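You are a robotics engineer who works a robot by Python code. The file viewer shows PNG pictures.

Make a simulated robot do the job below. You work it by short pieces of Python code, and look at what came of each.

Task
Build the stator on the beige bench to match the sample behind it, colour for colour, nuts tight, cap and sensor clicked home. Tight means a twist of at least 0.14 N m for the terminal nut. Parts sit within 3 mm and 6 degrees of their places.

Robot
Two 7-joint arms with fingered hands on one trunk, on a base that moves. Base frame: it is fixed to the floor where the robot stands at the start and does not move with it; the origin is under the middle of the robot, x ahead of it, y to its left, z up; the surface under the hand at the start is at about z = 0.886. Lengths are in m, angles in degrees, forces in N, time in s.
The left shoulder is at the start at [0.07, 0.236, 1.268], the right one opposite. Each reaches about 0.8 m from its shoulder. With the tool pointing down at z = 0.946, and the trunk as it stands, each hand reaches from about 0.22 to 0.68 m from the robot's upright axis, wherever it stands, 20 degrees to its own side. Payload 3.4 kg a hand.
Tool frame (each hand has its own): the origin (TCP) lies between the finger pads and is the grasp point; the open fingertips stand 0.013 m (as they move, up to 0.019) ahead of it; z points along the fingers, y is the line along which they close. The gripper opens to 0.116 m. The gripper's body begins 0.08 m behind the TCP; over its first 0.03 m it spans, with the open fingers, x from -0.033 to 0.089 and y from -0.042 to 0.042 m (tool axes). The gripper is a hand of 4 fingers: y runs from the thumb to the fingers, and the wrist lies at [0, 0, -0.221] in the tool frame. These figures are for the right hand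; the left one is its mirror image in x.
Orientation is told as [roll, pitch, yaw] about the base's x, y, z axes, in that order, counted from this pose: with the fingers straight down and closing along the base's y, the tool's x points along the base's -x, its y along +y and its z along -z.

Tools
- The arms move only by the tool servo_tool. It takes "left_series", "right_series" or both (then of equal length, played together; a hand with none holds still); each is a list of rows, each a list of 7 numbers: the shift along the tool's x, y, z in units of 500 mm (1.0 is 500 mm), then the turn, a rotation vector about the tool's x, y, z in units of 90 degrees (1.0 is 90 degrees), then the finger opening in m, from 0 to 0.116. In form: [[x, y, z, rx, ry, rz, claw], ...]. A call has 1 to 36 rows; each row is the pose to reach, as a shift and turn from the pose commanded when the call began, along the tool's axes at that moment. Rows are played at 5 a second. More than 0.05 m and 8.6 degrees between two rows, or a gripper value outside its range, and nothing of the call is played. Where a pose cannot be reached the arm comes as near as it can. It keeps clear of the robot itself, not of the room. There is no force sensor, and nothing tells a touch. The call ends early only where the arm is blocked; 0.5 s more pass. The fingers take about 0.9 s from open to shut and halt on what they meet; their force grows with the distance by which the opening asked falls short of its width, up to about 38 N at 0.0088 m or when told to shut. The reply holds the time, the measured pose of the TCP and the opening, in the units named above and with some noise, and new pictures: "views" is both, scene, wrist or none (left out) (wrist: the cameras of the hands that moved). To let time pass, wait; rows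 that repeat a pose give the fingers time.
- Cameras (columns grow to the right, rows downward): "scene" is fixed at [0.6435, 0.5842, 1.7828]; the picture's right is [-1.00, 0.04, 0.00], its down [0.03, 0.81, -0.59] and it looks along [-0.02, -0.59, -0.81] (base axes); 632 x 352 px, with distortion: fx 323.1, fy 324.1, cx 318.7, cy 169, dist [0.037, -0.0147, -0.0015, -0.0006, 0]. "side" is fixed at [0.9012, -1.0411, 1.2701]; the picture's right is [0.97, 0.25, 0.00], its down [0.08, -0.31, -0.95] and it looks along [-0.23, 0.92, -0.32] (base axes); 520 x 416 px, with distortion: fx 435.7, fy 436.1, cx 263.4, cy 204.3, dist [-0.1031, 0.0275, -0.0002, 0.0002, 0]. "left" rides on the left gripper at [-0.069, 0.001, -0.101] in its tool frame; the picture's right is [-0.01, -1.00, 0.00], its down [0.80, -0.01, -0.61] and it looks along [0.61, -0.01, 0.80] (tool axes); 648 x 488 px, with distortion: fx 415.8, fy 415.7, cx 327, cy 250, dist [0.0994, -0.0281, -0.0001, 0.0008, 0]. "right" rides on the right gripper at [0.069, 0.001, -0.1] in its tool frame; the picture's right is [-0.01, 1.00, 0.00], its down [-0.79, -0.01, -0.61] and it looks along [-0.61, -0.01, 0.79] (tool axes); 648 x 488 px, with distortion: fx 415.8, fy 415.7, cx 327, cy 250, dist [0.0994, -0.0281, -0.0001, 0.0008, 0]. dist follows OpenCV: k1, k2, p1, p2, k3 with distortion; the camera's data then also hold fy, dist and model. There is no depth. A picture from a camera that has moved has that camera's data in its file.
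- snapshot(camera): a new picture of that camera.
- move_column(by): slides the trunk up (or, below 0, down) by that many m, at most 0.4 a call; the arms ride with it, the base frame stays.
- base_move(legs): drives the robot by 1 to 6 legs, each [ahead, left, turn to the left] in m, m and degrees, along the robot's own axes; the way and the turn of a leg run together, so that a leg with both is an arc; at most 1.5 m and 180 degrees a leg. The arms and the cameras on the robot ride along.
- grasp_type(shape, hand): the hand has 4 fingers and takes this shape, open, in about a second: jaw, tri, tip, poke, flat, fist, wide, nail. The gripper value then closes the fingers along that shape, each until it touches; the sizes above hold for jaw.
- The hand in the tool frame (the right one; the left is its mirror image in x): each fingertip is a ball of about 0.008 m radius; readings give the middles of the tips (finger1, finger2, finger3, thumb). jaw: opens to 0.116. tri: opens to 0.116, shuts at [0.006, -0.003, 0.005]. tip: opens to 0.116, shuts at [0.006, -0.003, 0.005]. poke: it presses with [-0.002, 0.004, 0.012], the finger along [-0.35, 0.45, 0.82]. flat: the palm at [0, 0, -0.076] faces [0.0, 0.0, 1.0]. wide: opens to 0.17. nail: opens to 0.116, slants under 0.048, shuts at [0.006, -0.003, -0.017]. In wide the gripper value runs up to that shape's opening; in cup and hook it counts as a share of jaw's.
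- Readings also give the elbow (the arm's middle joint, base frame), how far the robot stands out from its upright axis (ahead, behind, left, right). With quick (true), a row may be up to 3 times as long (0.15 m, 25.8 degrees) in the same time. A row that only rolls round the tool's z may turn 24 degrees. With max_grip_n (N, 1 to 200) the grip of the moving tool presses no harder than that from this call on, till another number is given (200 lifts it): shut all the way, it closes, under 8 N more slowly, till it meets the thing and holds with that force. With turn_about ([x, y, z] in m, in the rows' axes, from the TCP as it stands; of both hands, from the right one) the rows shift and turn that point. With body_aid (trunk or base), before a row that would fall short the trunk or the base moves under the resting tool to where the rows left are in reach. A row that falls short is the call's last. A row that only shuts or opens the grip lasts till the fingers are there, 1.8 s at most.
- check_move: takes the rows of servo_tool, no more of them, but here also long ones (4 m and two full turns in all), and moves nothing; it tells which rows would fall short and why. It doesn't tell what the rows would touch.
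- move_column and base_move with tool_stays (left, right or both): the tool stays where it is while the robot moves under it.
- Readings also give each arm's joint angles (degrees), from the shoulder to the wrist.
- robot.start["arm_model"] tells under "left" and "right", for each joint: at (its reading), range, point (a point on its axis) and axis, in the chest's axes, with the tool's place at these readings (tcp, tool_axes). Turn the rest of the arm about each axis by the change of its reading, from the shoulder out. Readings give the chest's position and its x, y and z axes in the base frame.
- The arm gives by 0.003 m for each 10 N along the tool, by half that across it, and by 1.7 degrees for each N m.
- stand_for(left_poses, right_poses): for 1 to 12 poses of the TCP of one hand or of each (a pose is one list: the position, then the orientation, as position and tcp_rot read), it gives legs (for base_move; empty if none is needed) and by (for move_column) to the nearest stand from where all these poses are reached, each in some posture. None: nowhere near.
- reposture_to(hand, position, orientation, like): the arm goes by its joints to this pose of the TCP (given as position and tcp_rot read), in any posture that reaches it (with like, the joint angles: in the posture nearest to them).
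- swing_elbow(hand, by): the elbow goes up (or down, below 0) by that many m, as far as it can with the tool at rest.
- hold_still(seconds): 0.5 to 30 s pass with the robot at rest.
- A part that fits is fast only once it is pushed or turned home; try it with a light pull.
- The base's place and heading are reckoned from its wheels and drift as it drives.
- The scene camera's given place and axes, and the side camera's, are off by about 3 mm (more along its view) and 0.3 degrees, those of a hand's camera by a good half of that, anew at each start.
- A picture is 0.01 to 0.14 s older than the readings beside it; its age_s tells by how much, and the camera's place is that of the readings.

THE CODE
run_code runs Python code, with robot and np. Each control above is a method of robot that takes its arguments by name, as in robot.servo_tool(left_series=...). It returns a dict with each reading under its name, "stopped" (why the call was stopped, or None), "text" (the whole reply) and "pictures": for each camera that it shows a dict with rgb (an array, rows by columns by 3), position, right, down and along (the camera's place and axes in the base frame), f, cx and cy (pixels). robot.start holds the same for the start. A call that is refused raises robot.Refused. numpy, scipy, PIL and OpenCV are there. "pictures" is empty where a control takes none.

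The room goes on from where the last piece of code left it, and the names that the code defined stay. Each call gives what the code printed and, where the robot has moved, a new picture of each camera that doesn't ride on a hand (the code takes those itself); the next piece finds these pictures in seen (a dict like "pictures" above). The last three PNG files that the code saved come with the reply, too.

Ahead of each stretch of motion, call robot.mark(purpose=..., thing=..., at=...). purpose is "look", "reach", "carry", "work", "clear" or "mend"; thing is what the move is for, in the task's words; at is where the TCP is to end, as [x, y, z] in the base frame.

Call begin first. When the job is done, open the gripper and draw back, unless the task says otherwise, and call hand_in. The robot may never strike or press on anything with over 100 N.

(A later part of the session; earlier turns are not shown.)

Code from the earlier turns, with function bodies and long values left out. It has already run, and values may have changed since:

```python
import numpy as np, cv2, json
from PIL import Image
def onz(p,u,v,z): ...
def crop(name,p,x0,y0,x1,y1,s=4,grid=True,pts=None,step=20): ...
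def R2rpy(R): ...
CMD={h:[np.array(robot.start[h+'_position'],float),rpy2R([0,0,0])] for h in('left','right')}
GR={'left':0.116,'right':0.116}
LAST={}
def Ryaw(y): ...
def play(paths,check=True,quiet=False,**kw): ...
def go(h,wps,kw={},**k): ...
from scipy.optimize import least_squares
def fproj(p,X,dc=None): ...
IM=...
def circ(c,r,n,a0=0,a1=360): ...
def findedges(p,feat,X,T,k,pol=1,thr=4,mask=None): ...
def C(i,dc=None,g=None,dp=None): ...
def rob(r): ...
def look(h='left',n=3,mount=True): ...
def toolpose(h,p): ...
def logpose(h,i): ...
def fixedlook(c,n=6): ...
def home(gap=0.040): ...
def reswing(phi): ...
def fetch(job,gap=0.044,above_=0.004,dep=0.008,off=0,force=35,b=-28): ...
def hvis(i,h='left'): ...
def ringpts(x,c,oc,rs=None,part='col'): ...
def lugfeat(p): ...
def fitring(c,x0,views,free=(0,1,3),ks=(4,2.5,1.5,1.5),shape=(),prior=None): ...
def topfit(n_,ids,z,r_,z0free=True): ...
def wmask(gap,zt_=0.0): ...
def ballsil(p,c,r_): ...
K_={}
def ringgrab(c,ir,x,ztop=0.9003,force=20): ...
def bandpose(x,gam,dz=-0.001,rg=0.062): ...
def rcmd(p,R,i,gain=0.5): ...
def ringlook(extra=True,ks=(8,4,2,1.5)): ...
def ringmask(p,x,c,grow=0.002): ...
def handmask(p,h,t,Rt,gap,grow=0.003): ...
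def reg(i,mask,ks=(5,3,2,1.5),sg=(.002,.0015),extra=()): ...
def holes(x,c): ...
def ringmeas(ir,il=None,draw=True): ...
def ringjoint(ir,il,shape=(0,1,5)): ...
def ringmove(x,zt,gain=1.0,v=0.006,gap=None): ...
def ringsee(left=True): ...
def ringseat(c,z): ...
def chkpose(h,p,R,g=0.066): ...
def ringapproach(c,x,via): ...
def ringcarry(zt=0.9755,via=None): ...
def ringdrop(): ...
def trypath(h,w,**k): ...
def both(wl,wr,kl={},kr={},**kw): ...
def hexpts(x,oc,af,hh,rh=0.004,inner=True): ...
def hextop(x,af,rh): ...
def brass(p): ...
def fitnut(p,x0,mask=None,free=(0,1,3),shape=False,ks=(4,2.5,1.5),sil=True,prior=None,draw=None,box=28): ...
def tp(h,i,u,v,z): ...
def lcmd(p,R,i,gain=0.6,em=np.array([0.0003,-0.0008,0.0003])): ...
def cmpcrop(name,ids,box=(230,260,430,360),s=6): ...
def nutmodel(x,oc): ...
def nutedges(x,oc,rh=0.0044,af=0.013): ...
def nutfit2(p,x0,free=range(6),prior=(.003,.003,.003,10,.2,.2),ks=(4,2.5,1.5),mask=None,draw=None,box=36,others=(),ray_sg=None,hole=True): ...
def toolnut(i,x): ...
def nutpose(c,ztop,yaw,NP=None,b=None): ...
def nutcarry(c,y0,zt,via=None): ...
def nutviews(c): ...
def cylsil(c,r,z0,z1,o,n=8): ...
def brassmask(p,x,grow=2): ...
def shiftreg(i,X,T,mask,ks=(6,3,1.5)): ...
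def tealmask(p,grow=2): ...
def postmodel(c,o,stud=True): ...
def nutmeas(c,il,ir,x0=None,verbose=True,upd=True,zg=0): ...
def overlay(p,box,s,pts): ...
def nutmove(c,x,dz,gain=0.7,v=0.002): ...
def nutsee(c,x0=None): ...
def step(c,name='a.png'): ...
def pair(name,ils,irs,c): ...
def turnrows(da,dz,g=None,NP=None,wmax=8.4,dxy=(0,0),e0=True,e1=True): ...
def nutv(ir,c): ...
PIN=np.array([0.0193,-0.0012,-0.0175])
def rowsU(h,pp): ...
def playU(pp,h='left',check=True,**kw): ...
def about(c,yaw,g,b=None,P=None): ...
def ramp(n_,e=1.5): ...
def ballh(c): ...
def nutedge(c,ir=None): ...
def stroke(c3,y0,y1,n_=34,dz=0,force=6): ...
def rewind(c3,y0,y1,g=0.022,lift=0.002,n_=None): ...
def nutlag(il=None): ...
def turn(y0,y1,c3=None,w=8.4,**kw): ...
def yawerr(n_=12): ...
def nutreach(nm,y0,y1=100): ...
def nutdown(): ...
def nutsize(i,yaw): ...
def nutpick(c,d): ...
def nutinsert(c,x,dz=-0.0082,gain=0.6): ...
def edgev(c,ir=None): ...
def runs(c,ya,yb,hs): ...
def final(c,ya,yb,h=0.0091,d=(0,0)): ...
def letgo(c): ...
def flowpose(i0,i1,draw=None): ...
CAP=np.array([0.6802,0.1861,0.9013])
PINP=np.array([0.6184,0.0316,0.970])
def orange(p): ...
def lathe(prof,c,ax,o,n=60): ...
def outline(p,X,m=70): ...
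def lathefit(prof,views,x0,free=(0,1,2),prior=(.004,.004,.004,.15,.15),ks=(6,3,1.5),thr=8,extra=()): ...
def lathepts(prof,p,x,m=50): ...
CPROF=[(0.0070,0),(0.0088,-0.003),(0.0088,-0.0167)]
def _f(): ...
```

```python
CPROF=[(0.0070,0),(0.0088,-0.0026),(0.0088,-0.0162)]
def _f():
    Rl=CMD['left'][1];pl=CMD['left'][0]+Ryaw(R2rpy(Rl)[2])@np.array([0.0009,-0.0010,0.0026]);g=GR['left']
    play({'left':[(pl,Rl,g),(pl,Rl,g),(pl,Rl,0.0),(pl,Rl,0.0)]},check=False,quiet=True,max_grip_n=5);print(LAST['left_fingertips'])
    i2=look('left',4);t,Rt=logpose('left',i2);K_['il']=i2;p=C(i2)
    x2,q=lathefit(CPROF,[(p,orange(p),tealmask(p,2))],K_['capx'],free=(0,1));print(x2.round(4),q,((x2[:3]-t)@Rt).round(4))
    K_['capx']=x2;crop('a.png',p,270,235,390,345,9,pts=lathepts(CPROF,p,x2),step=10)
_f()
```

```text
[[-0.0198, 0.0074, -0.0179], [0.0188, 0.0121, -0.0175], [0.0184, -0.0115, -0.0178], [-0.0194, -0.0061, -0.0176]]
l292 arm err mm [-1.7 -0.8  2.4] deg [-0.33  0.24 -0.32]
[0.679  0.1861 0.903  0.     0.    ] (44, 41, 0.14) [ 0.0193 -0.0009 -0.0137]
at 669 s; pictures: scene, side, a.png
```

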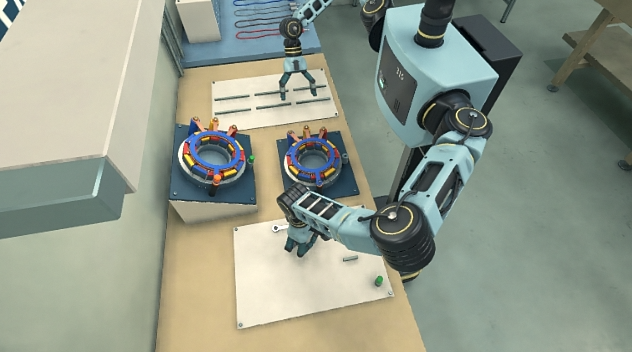

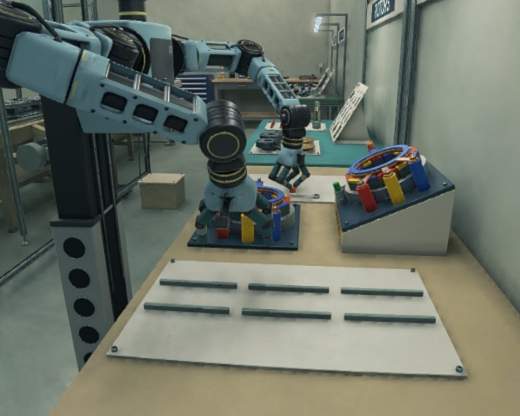

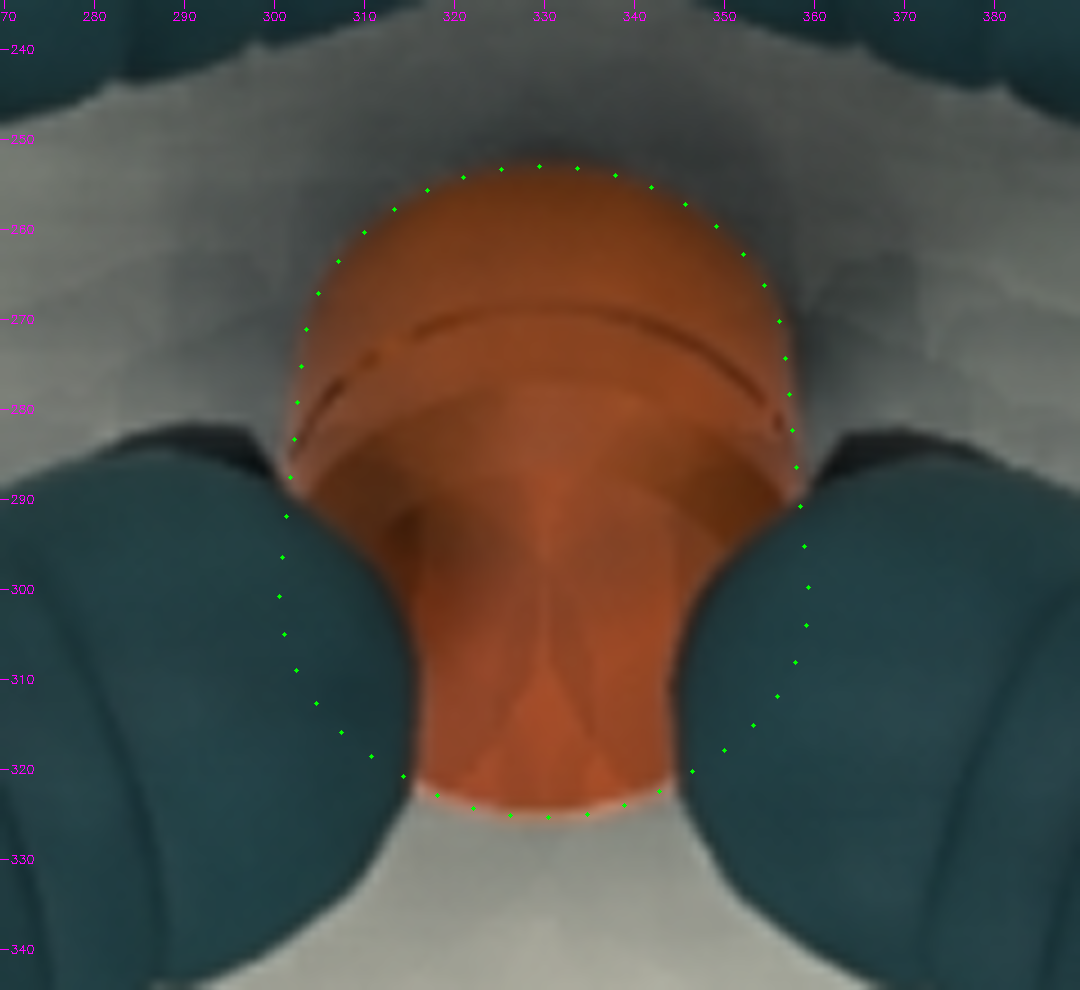

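```python
def _f():
    Rl=CMD['left'][1];pl=CMD['left'][0].copy()
    robot.mark(purpose='carry',thing='cap',at=[float(v) for v in about(PINP+[0,0,0.010],145,0,-7)[0]])
    play({'left':[(pl+[0,0,z],Rl,0.0) for z in(0.001,0.0025,0.005,0.009,0.013)]},check=False,quiet=True);print(LAST['left_fingertips'])
    a=K_['il'];i2=look('left',4);t,Rt=logpose('left',i2);K_['il']=i2;p=C(i2)
    x0=K_['capx'].copy();x0[:3]=t+Rt@[0.0197,-0.0009,-0.0132]
    x2,q=lathefit(CPROF,[(p,orange(p),tealmask(p,2))],x0,free=(0,1,2),prior=(.002,.002,.001,1,1));print(x2.round(4),q,((x2[:3]-t)@Rt).round(4))
    K_['capx']=x2;cmpcrop('a.png',[a,i2],(270,235,390,335),7)
_f()
```

```text
[[-0.0198, 0.0074, -0.0179], [0.0188, 0.0121, -0.0175], [0.0184, -0.0115, -0.0178], [-0.0194, -0.0061, -0.0176]]
l293 arm err mm [-2.   0.3  0.4] deg [-0.22  0.32 -0.37]
[0.6782 0.187  0.9137 0.     0.    ] (45, 41, 0.17) [ 0.019  -0.0005 -0.0134]
at 670 s; pictures: scene, side, a.png
```

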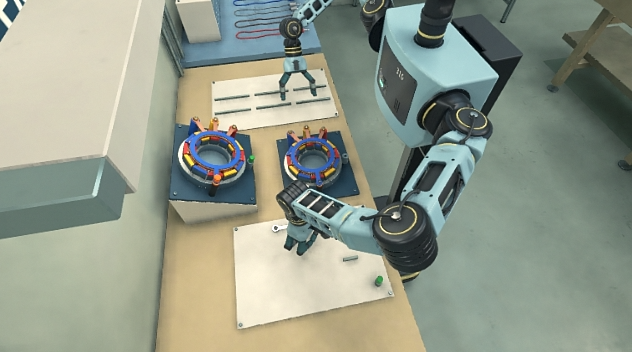

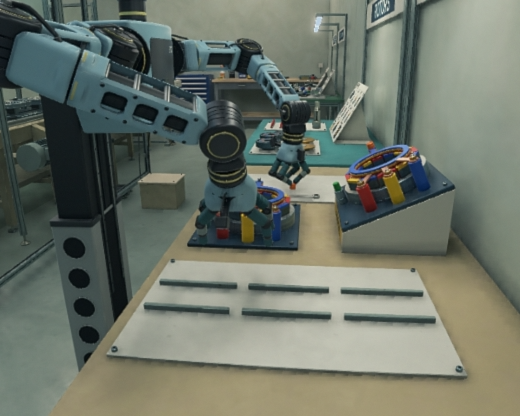

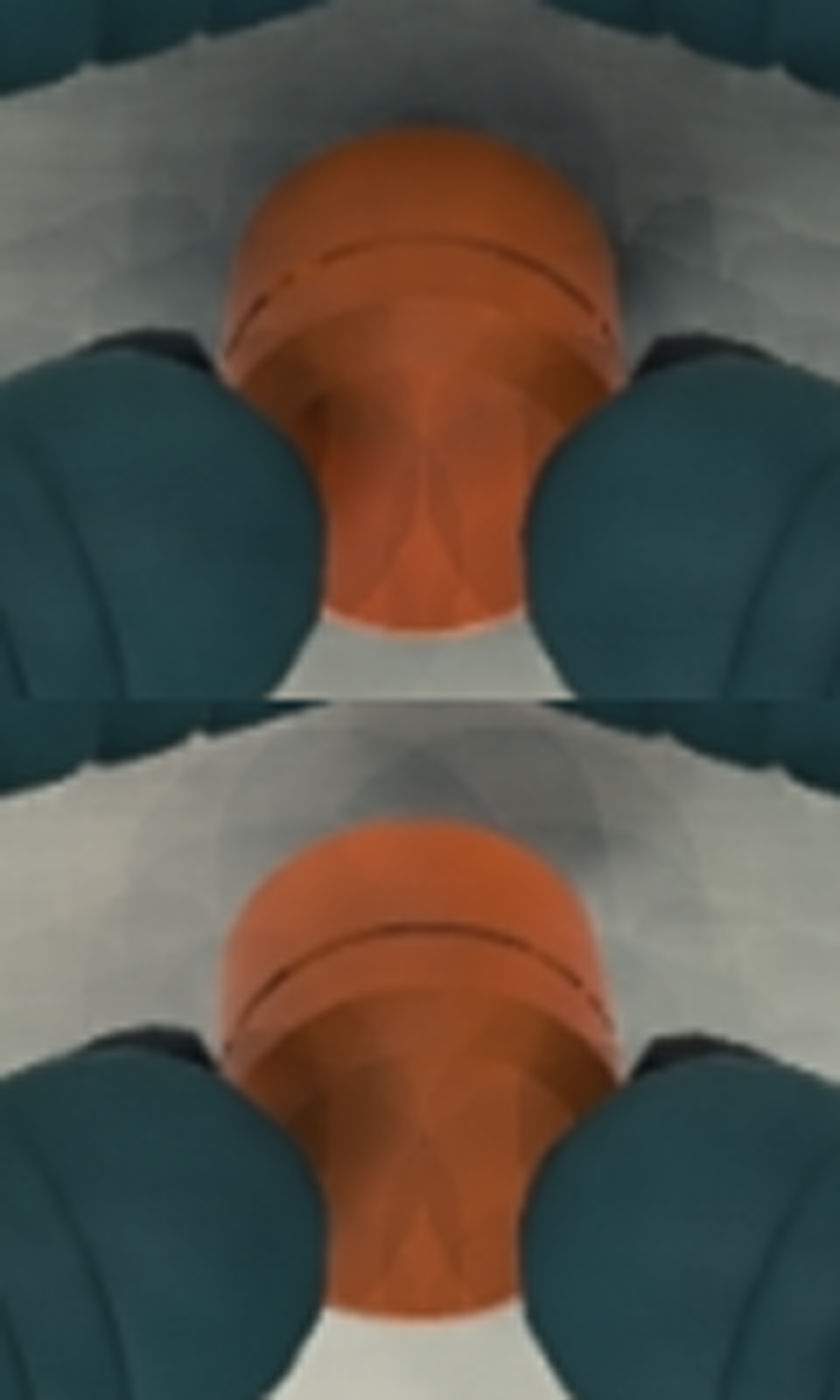

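```python
def _f():
    a=K_['il'];i2=look('left',4);t,Rt=toolpose('left',IM[i2][1]);p=C(i2)
    x2,q=lathefit(CPROF,[(p,orange(p),tealmask(p,2))],K_['capx'],free=(0,1,2),prior=(.002,.002,.0003,1,1));now=(x2[:3]-t)@Rt;print(now.round(4),q)
    if np.linalg.norm(now-[0.019,-0.0005,-0.0134])>0.0007: print('creeping');return
    K_['CP']=np.array([0.0195,-0.0007,-0.0128]);W=[];em=np.array([-0.0012,-0.0004,0.0012])
    for cc,v in(([0.672,0.17,0.96],0.025),([0.638,0.085,1.004],0.03),([*PINP[:2],1.004],0.025),([*PINP[:2],0.970+0.0162+0.0035],0.008)):
        pl,Rl,_=about(np.array(cc)-em,145,0,-7,P=K_['CP']);W.append((pl,Rl,None,v))
    go('left',W,blend=0.025,ease=2,kw=dict(quiet=True));print(LAST['left_fingertips'],LAST['left_joint angles'])
    il=look('left',4);ir=look('right',6);logpose('left',il);K_['il']=il;K_['i']=ir
    crop('a.png',C(il),260,190,400,345,7,step=10);crop('b.png',C(ir),295,355,365,425,14,step=10)
_f()
```

```text
[ 0.0189 -0.0005 -0.0134] (45, 41, 0.17)
[[-0.0198, 0.0074, -0.0179], [0.0188, 0.0121, -0.0175], [0.0184, -0.0115, -0.0178], [-0.0194, -0.0061, -0.0176]] [99.6, 29.9, -114.0, 123.0, -88.3, 74.3, 132.9]
l295 arm err mm [-2.5 -0.6  0.3] deg [-0.08  0.19 -0.34]
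at 673 s; pictures: scene, side, a.png, b.png
```

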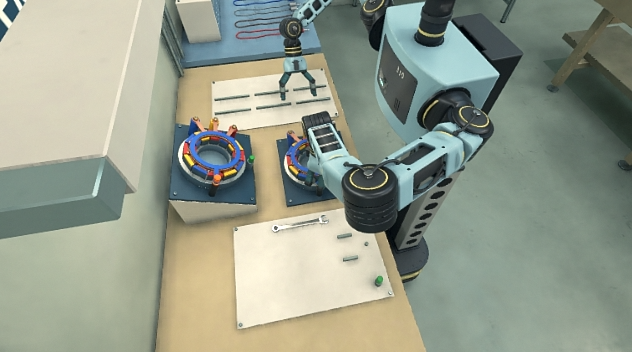

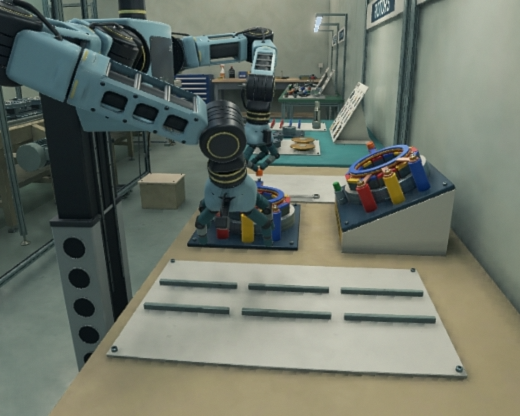

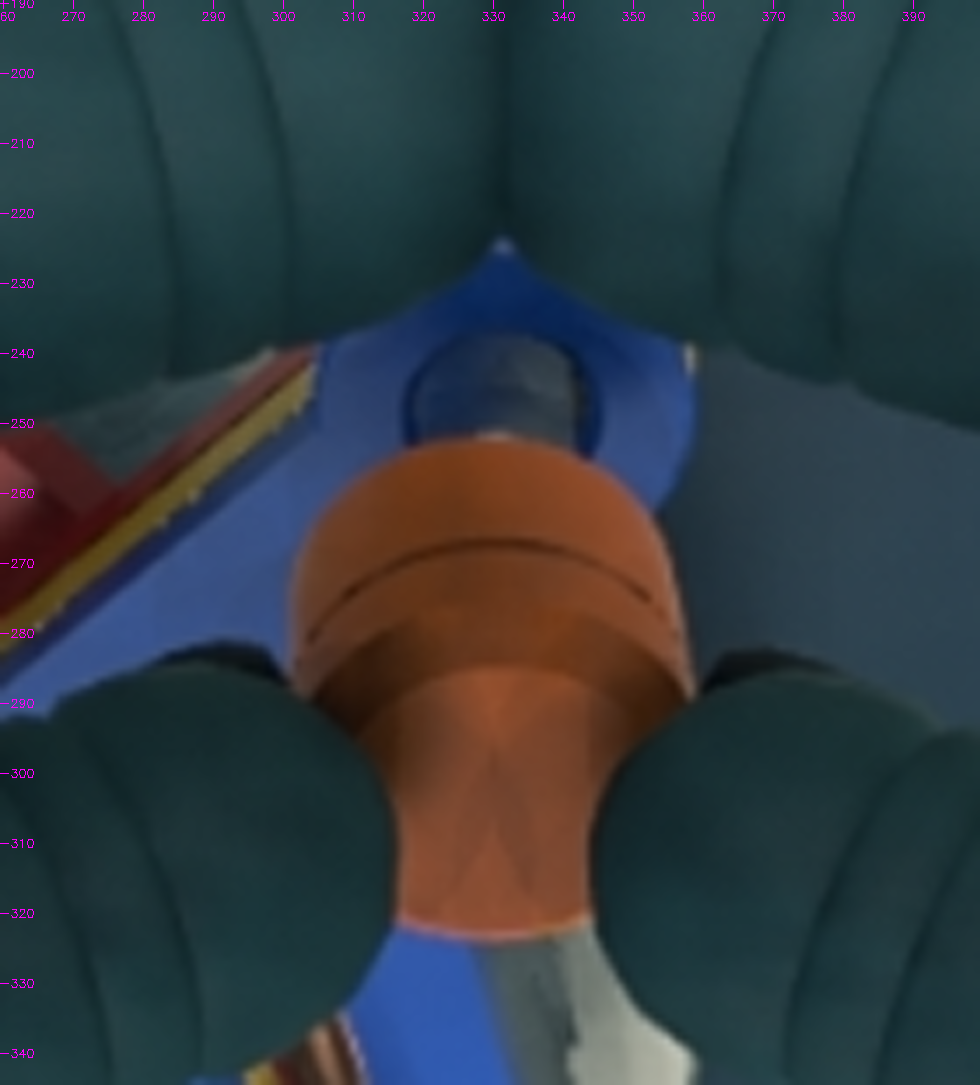

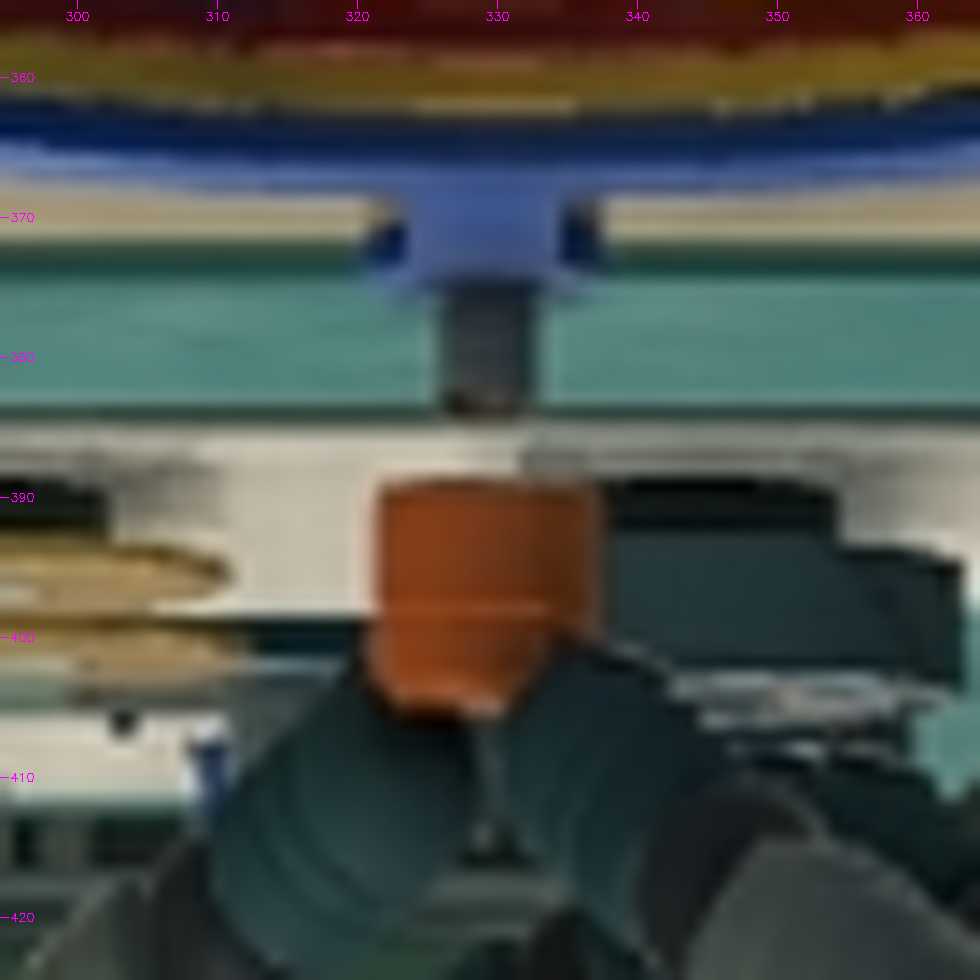

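```python
def _f():
    il,ir=K_['il'],K_['i'];pl,pr=C(il),C(ir);t,Rt=toolpose('left',IM[il][1])
    # eye hole and rim in the left picture
    hole=[(317,248.5),(319,242.5),(324,238.5),(331,237),(338,238.5),(343.5,243),(345.5,249)];rim=[(358.8,247),(357.5,256),(354.5,262)]
    P=np.array([onz(pl,u,v,0.9585)[:2] for u,v in hole]);Q=np.array([onz(pl,u,v,0.9585)[:2] for u,v in rim])
    s=least_squares(lambda x:np.concatenate([np.linalg.norm(P-x[:2],axis=1)-x[2],np.linalg.norm(Q-x[:2],axis=1)-x[3]])*1000,[*PINP[:2],0.005,0.01]);print('eye',s.x.round(4),s.fun.round(2))
    x0=np.array([*(t+Rt@[0.019,-0.0005,-0.0134]),0,0]);xl,q=lathefit(CPROF,[(pl,orange(pl),tealmask(pl,2))],x0,free=(0,1,2,3,4),prior=(.002,.002,.0007,.04,.04));print(xl.round(4),q,((xl[:3]-t)@Rt).round(4))
    print('cap bottom',(xl[:3]-0.0162*np.array([xl[3],xl[4],1])).round(4))
    print('pin side L',[onz(pl,u,v,0.961)[:2].round(4) for u,v in((319.3,251),(342,251))])
    print(fproj(pr,np.array([[*PINP[:2],0.9585],PINP,xl[:3],xl[:3]-[0,0,0.0162]])).round(1))
    crop('a.png',pl,280,220,380,335,9,step=10,pts=np.concatenate([lathepts(CPROF,pl,xl),fproj(pl,circ([*s.x[:2],0.9585],s.x[2],20)[0])]))
    print(pr['position'],pl['position'])
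_f()
```

```text
eye [0.6163 0.0326 0.0051 0.0099] [-0.07  0.05  0.04 -0.02 -0.02  0.01  0.01 -0.03 -0.04  0.07]
[0.6162 0.0326 0.9905 0.0048 0.0643] (41, 41, 0.15) [ 0.0179 -0.0013 -0.0143]
cap bottom [0.6162 0.0315 0.9743]
pin side L [array([0.6132, 0.0297]), array([0.6177, 0.0363])]
[[328.7 373.9]
 [328.7 384.5]
 [330.5 404.2]
 [330.4 388.7]]
[ 0.6929117  -0.45983125  1.03130002] [0.55396729 0.07451141 1.08684532]
at 673 s; pictures: a.png
```

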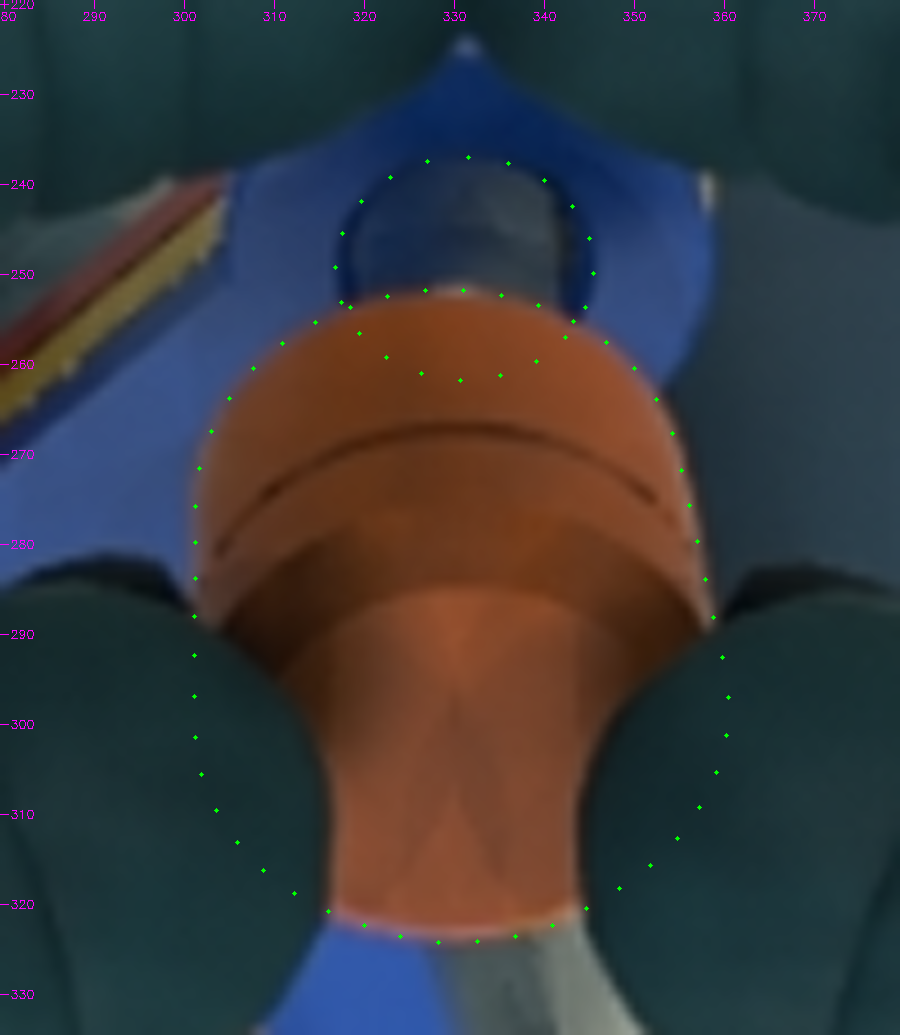

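```python
def capstep(name='a.png'):
    a,b=K_['il'],K_['i'];il=look('left',4);ir=look('right',6);t,Rt=logpose('left',il);K_['il']=il;K_['i']=ir;rows=[]
    for i,j in((a,b),(il,ir)): rows.append(np.concatenate([overlay(IM[i][1],(271,225,391,335),6,None),overlay(IM[j][1],(299,362,359,417),12,None)],1))
    Image.fromarray(np.clip(np.concatenate(rows,0).astype(float)*1.3,0,255).astype(np.uint8)).save(name);print(LAST['left_fingertips'],'ball',(t+Rt@PIN).round(4))
    f=orange(C(ir));print('orange column',[(v,int(f[v,324:329].mean())) for v in range(368,400)])
def _f():
    p0,Rs=CMD['left'];d=np.array([0.0001,0.0008,0])
    go('left',[(p0+d+[0,0,-0.003],Rs,None,0.002),(p0+d+[0,0,-0.0115],Rs,None,0.002)],blend=0.001,kw=dict(quiet=True));capstep()
_f()
```

```text
l297 arm err mm [-0.4 -0.4  1.2] deg [-0.12  0.13 -0.22]
[[-0.0198, 0.0074, -0.0179], [0.0188, 0.0121, -0.0175], [0.0184, -0.0115, -0.0178], [-0.0194, -0.0061, -0.0176]] ball [0.6199 0.0326 0.9829]
orange column [(368, -46), (369, -43), (370, -42), (371, -41), (372, -41), (373, -37), (374, -30), (375, -23), (376, -16), (377, -1), (378, 28), (379, 57), (380, 72), (381, 78), (382, 80), (383, 81), (384, 81), (385, 82), (386, 82), (387, 80), (388, 78), (389, 80), (390, 86), (391, 93), (392, 90), (393, 67), (394, 30), (395, 3), (396, -8), (397, -11), (398, -14), (399, -16)]
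at 675 s; pictures: scene, side, a.png
```

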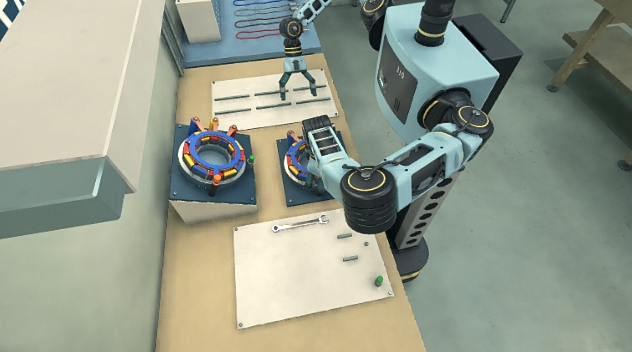

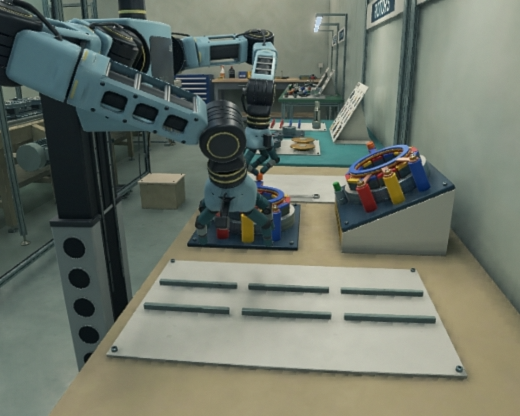

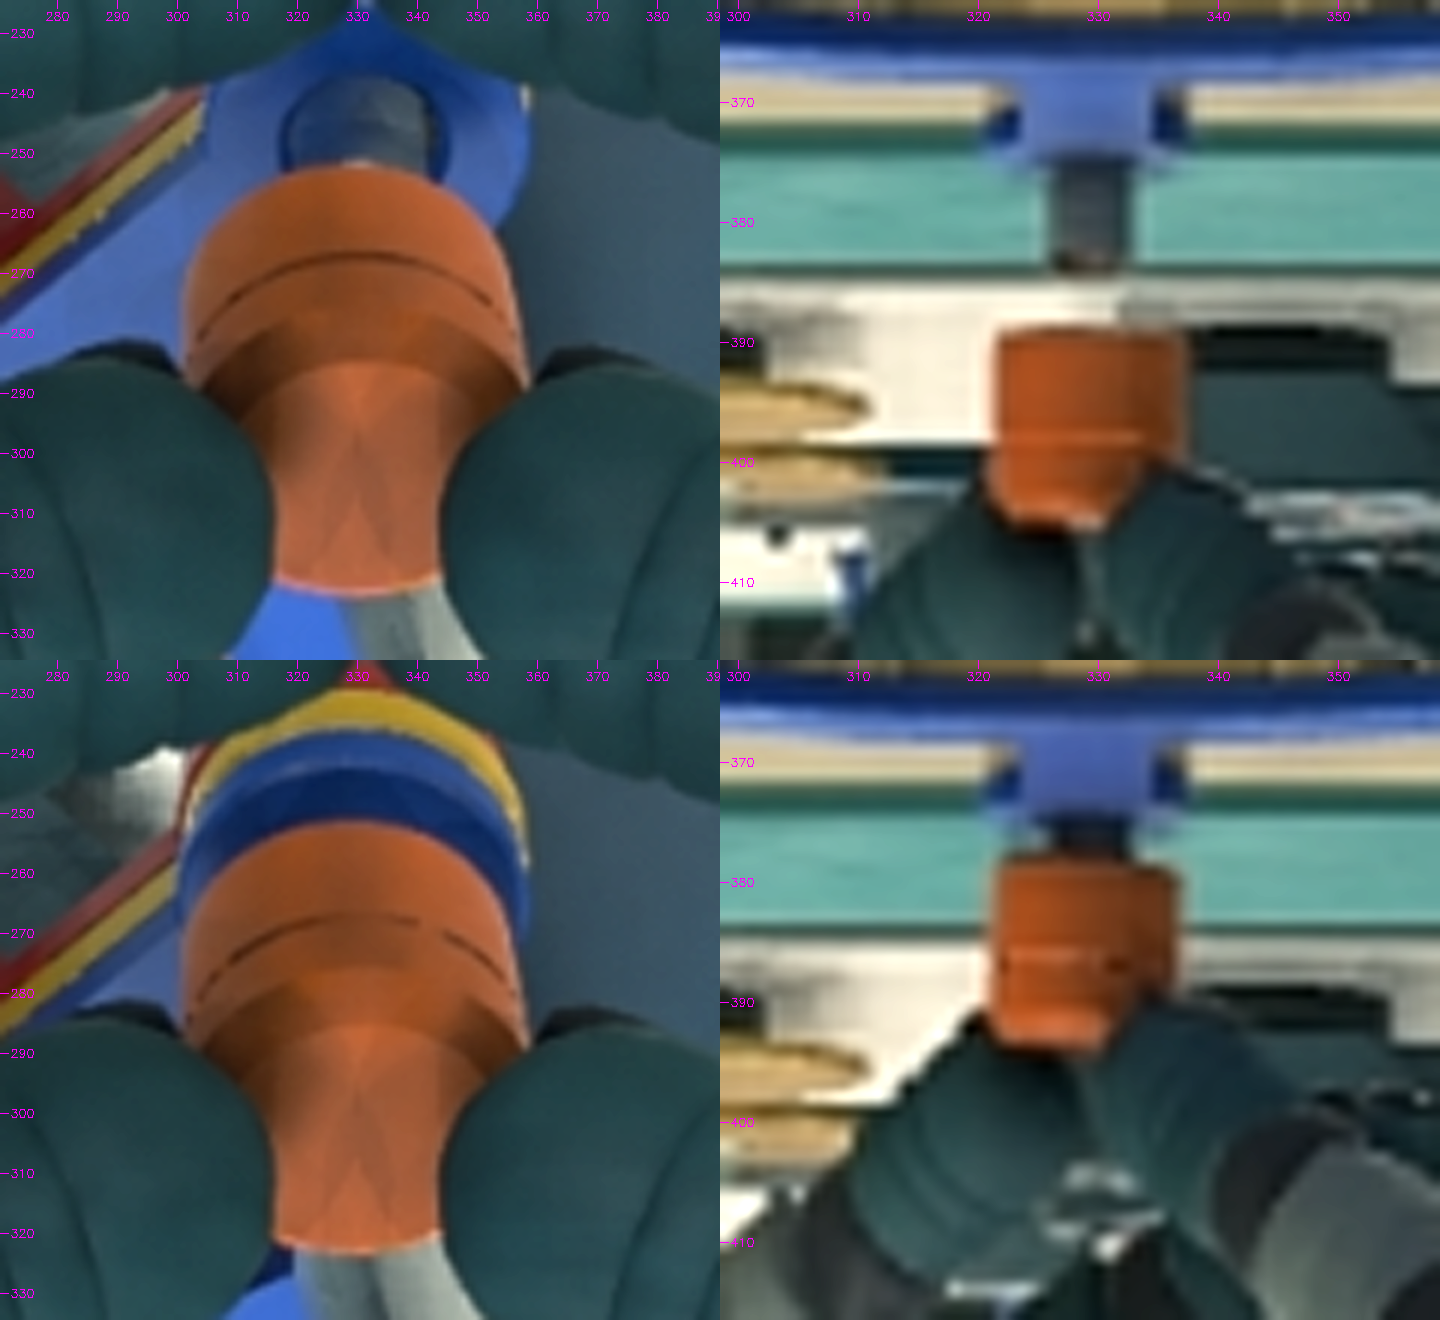

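```python
def _f():
    p0,Rs=CMD['left'];d=np.array([-0.0005,0.0,0])
    robot.mark(purpose='work',thing='cap',at=[float(v) for v in p0+[0,0,-0.006]])
    go('left',[(p0+d+[0,0,-0.003],Rs,None,0.0015),(p0+d+[0,0,-0.0105],Rs,None,0.0015)],blend=0.001,kw=dict(quiet=True,max_grip_n=15));capstep()
_f()
```

```text
l299 arm err mm [-1.7 -0.9  6.8] deg [-0.4  -0.52 -0.25]
[[-0.0194, 0.0048, -0.0203], [0.0188, 0.0121, -0.0175], [0.0188, -0.0121, -0.0201], [-0.0188, -0.0052, -0.0204]] ball [0.6179 0.0321 0.9782]
orange column [(368, -46), (369, -45), (370, -44), (371, -42), (372, -38), (373, -27), (374, -2), (375, 28), (376, 50), (377, 59), (378, 63), (379, 64), (380, 65), (381, 66), (382, 69), (383, 69), (384, 67), (385, 68), (386, 69), (387, 72), (388, 75), (389, 73), (390, 58), (391, 31), (392, 7), (393, -5), (394, -10), (395, -12), (396, -14), (397, -15), (398, -16), (399, -17)]
at 677 s; pictures: scene, side, a.png
```

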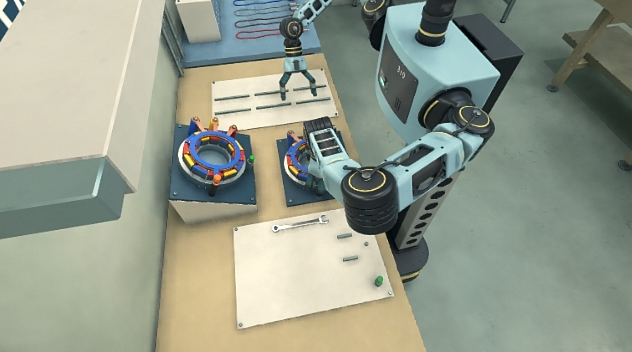

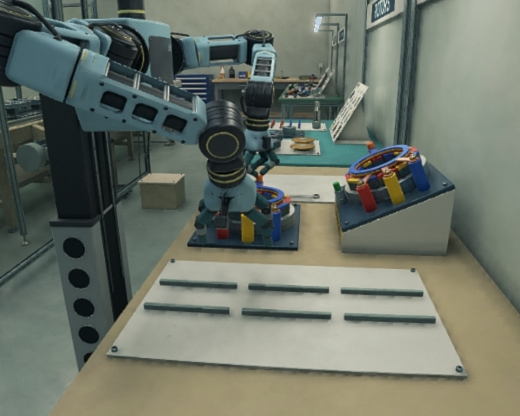

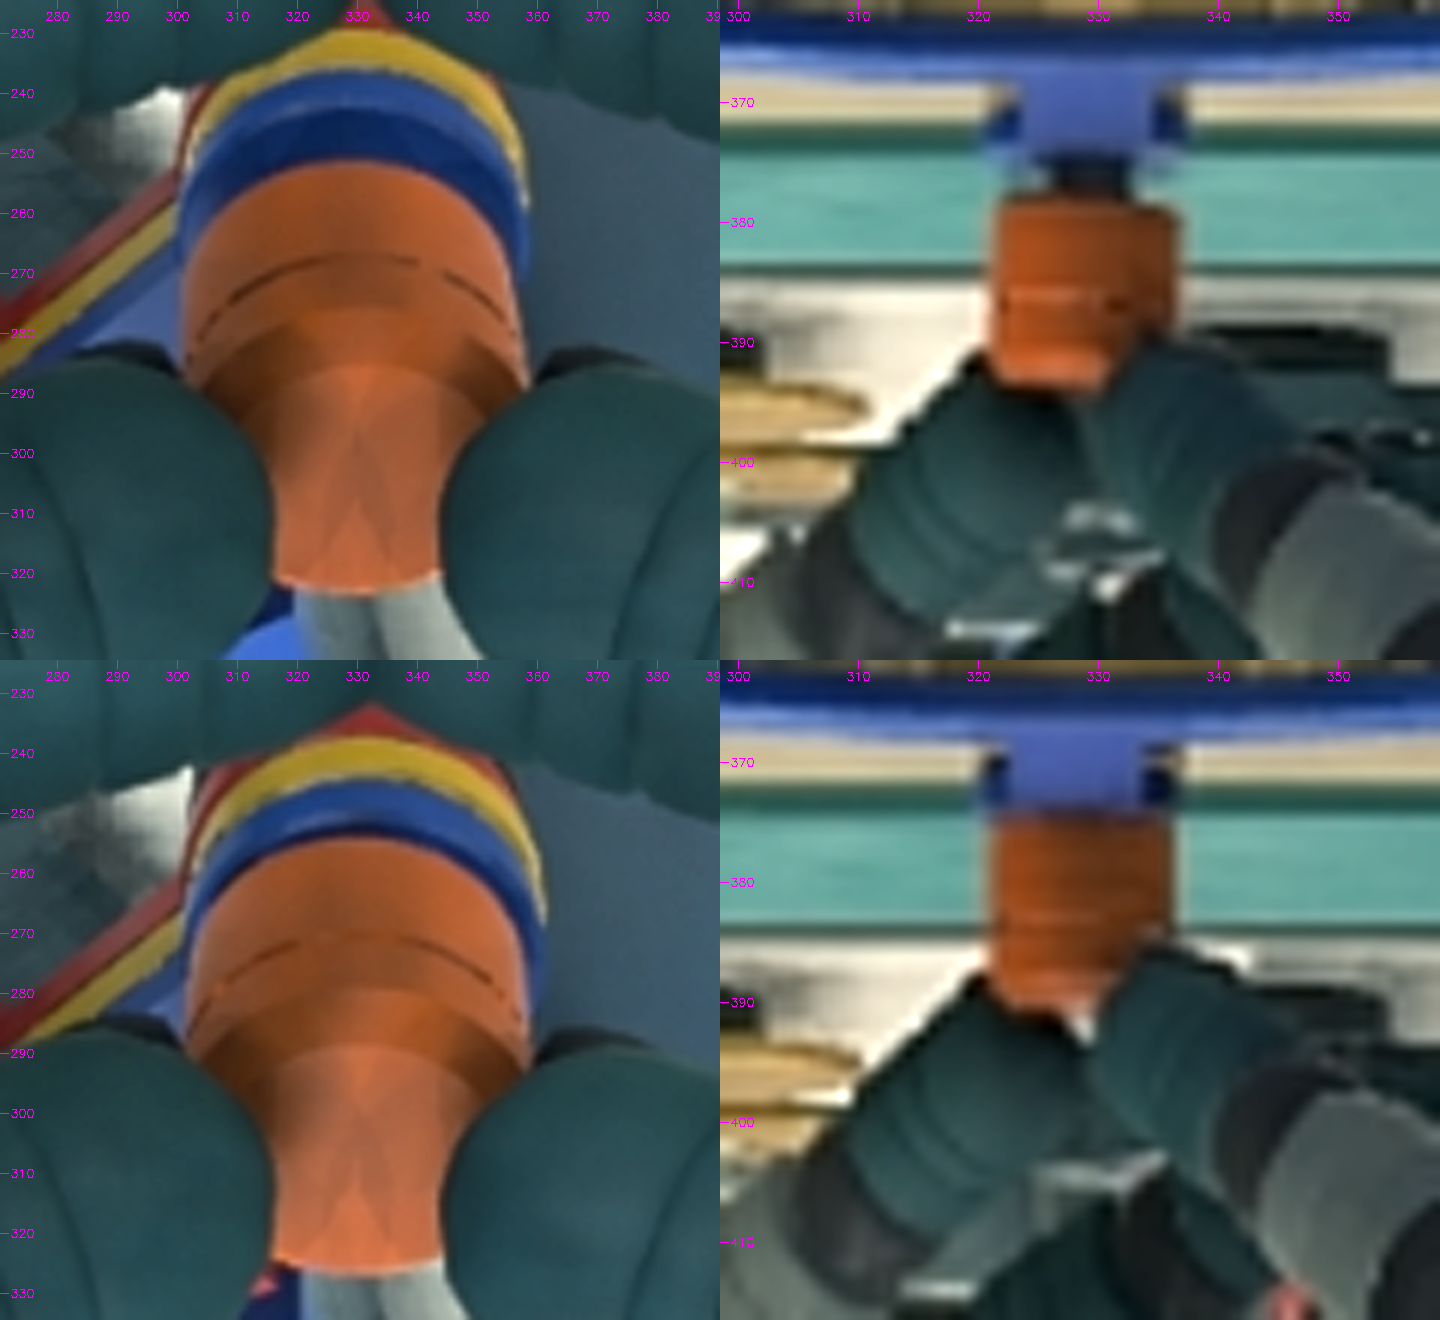

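```python
def _f():
    p0,Rs=CMD['left']
    go('left',[(p0+[0,0,-0.004],Rs,None,0.0012)],kw=dict(quiet=True,max_grip_n=25));capstep()
_f()
```

```text
l301 arm err mm [-2.1 -2.   9.9] deg [-0.77 -0.88 -0.08]
[[-0.0194, 0.0048, -0.0203], [0.0191, 0.0113, -0.0192], [0.0189, -0.0123, -0.02], [-0.0193, -0.0053, -0.0194]] ball [0.6175 0.0312 0.9775]
orange column [(368, -49), (369, -48), (370, -47), (371, -44), (372, -39), (373, -22), (374, 7), (375, 39), (376, 55), (377, 61), (378, 63), (379, 64), (380, 66), (381, 69), (382, 70), (383, 69), (384, 70), (385, 69), (386, 69), (387, 70), (388, 70), (389, 64), (390, 46), (391, 21), (392, 1), (393, -8), (394, -12), (395, -13), (396, -15), (397, -16), (398, -17), (399, -18)]
at 678 s; pictures: scene, side, a.png
```

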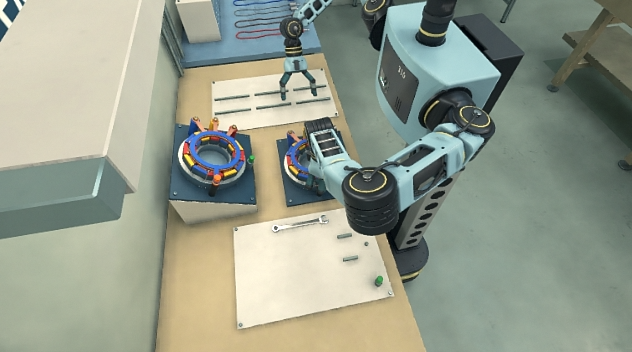

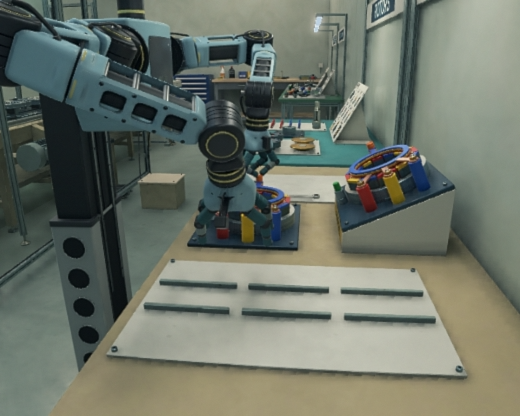

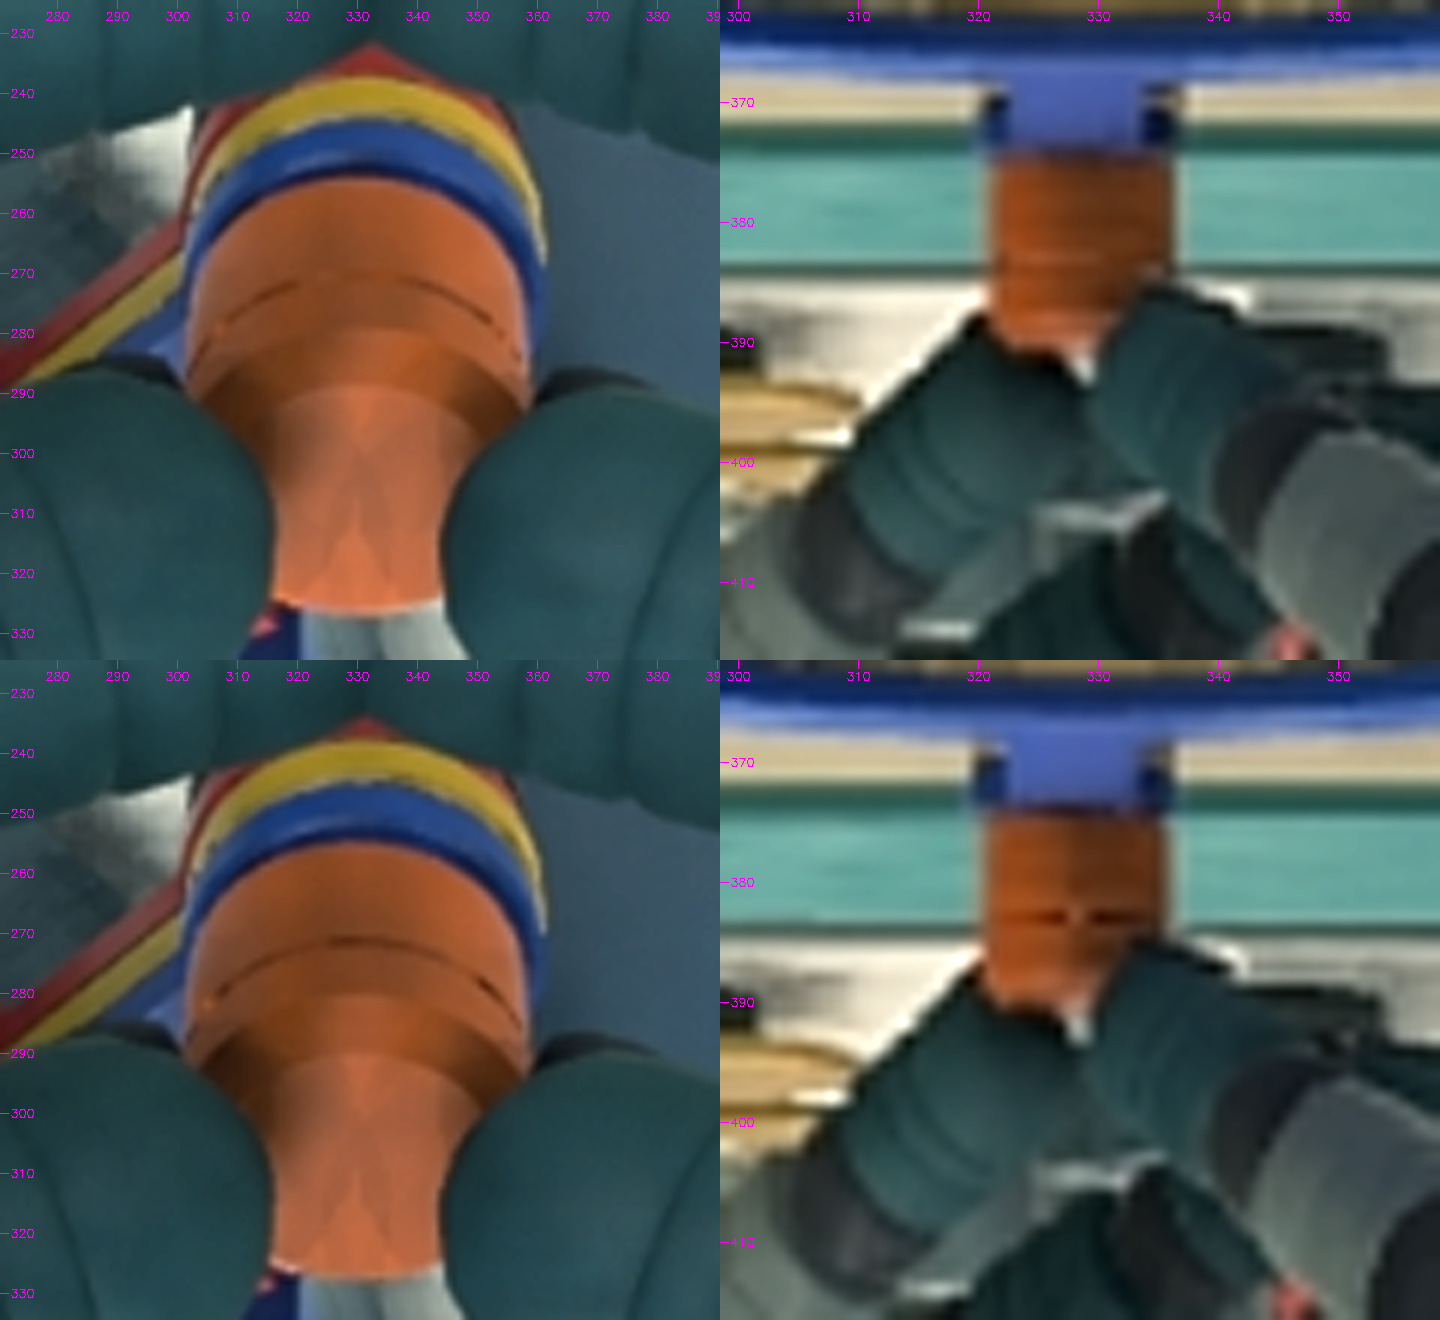

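```python
def _f():
    p0,Rs=CMD['left']
    go('left',[(p0+[0,0,0.009],Rs,None,0.003),(p0+[0,0,0.0134],Rs,None,0.0012)],blend=0.001,kw=dict(quiet=True,max_grip_n=6));capstep()
_f()
```

```text
l303 arm err mm [-1.9 -0.5  0.7] deg [-0.1   0.22 -0.2 ]
[[-0.0191, 0.0065, -0.0192], [0.0193, 0.0127, -0.0167], [0.0191, -0.0119, -0.0169], [-0.0199, -0.006, -0.0182]] ball [0.6179 0.0324 0.9813]
orange column [(368, -48), (369, -45), (370, -43), (371, -43), (372, -40), (373, -27), (374, 1), (375, 36), (376, 61), (377, 72), (378, 76), (379, 78), (380, 81), (381, 83), (382, 85), (383, 86), (384, 85), (385, 84), (386, 86), (387, 86), (388, 85), (389, 74), (390, 52), (391, 24), (392, 2), (393, -6), (394, -10), (395, -12), (396, -14), (397, -16), (398, -17), (399, -18)]
at 680 s; pictures: scene, side, a.png
```

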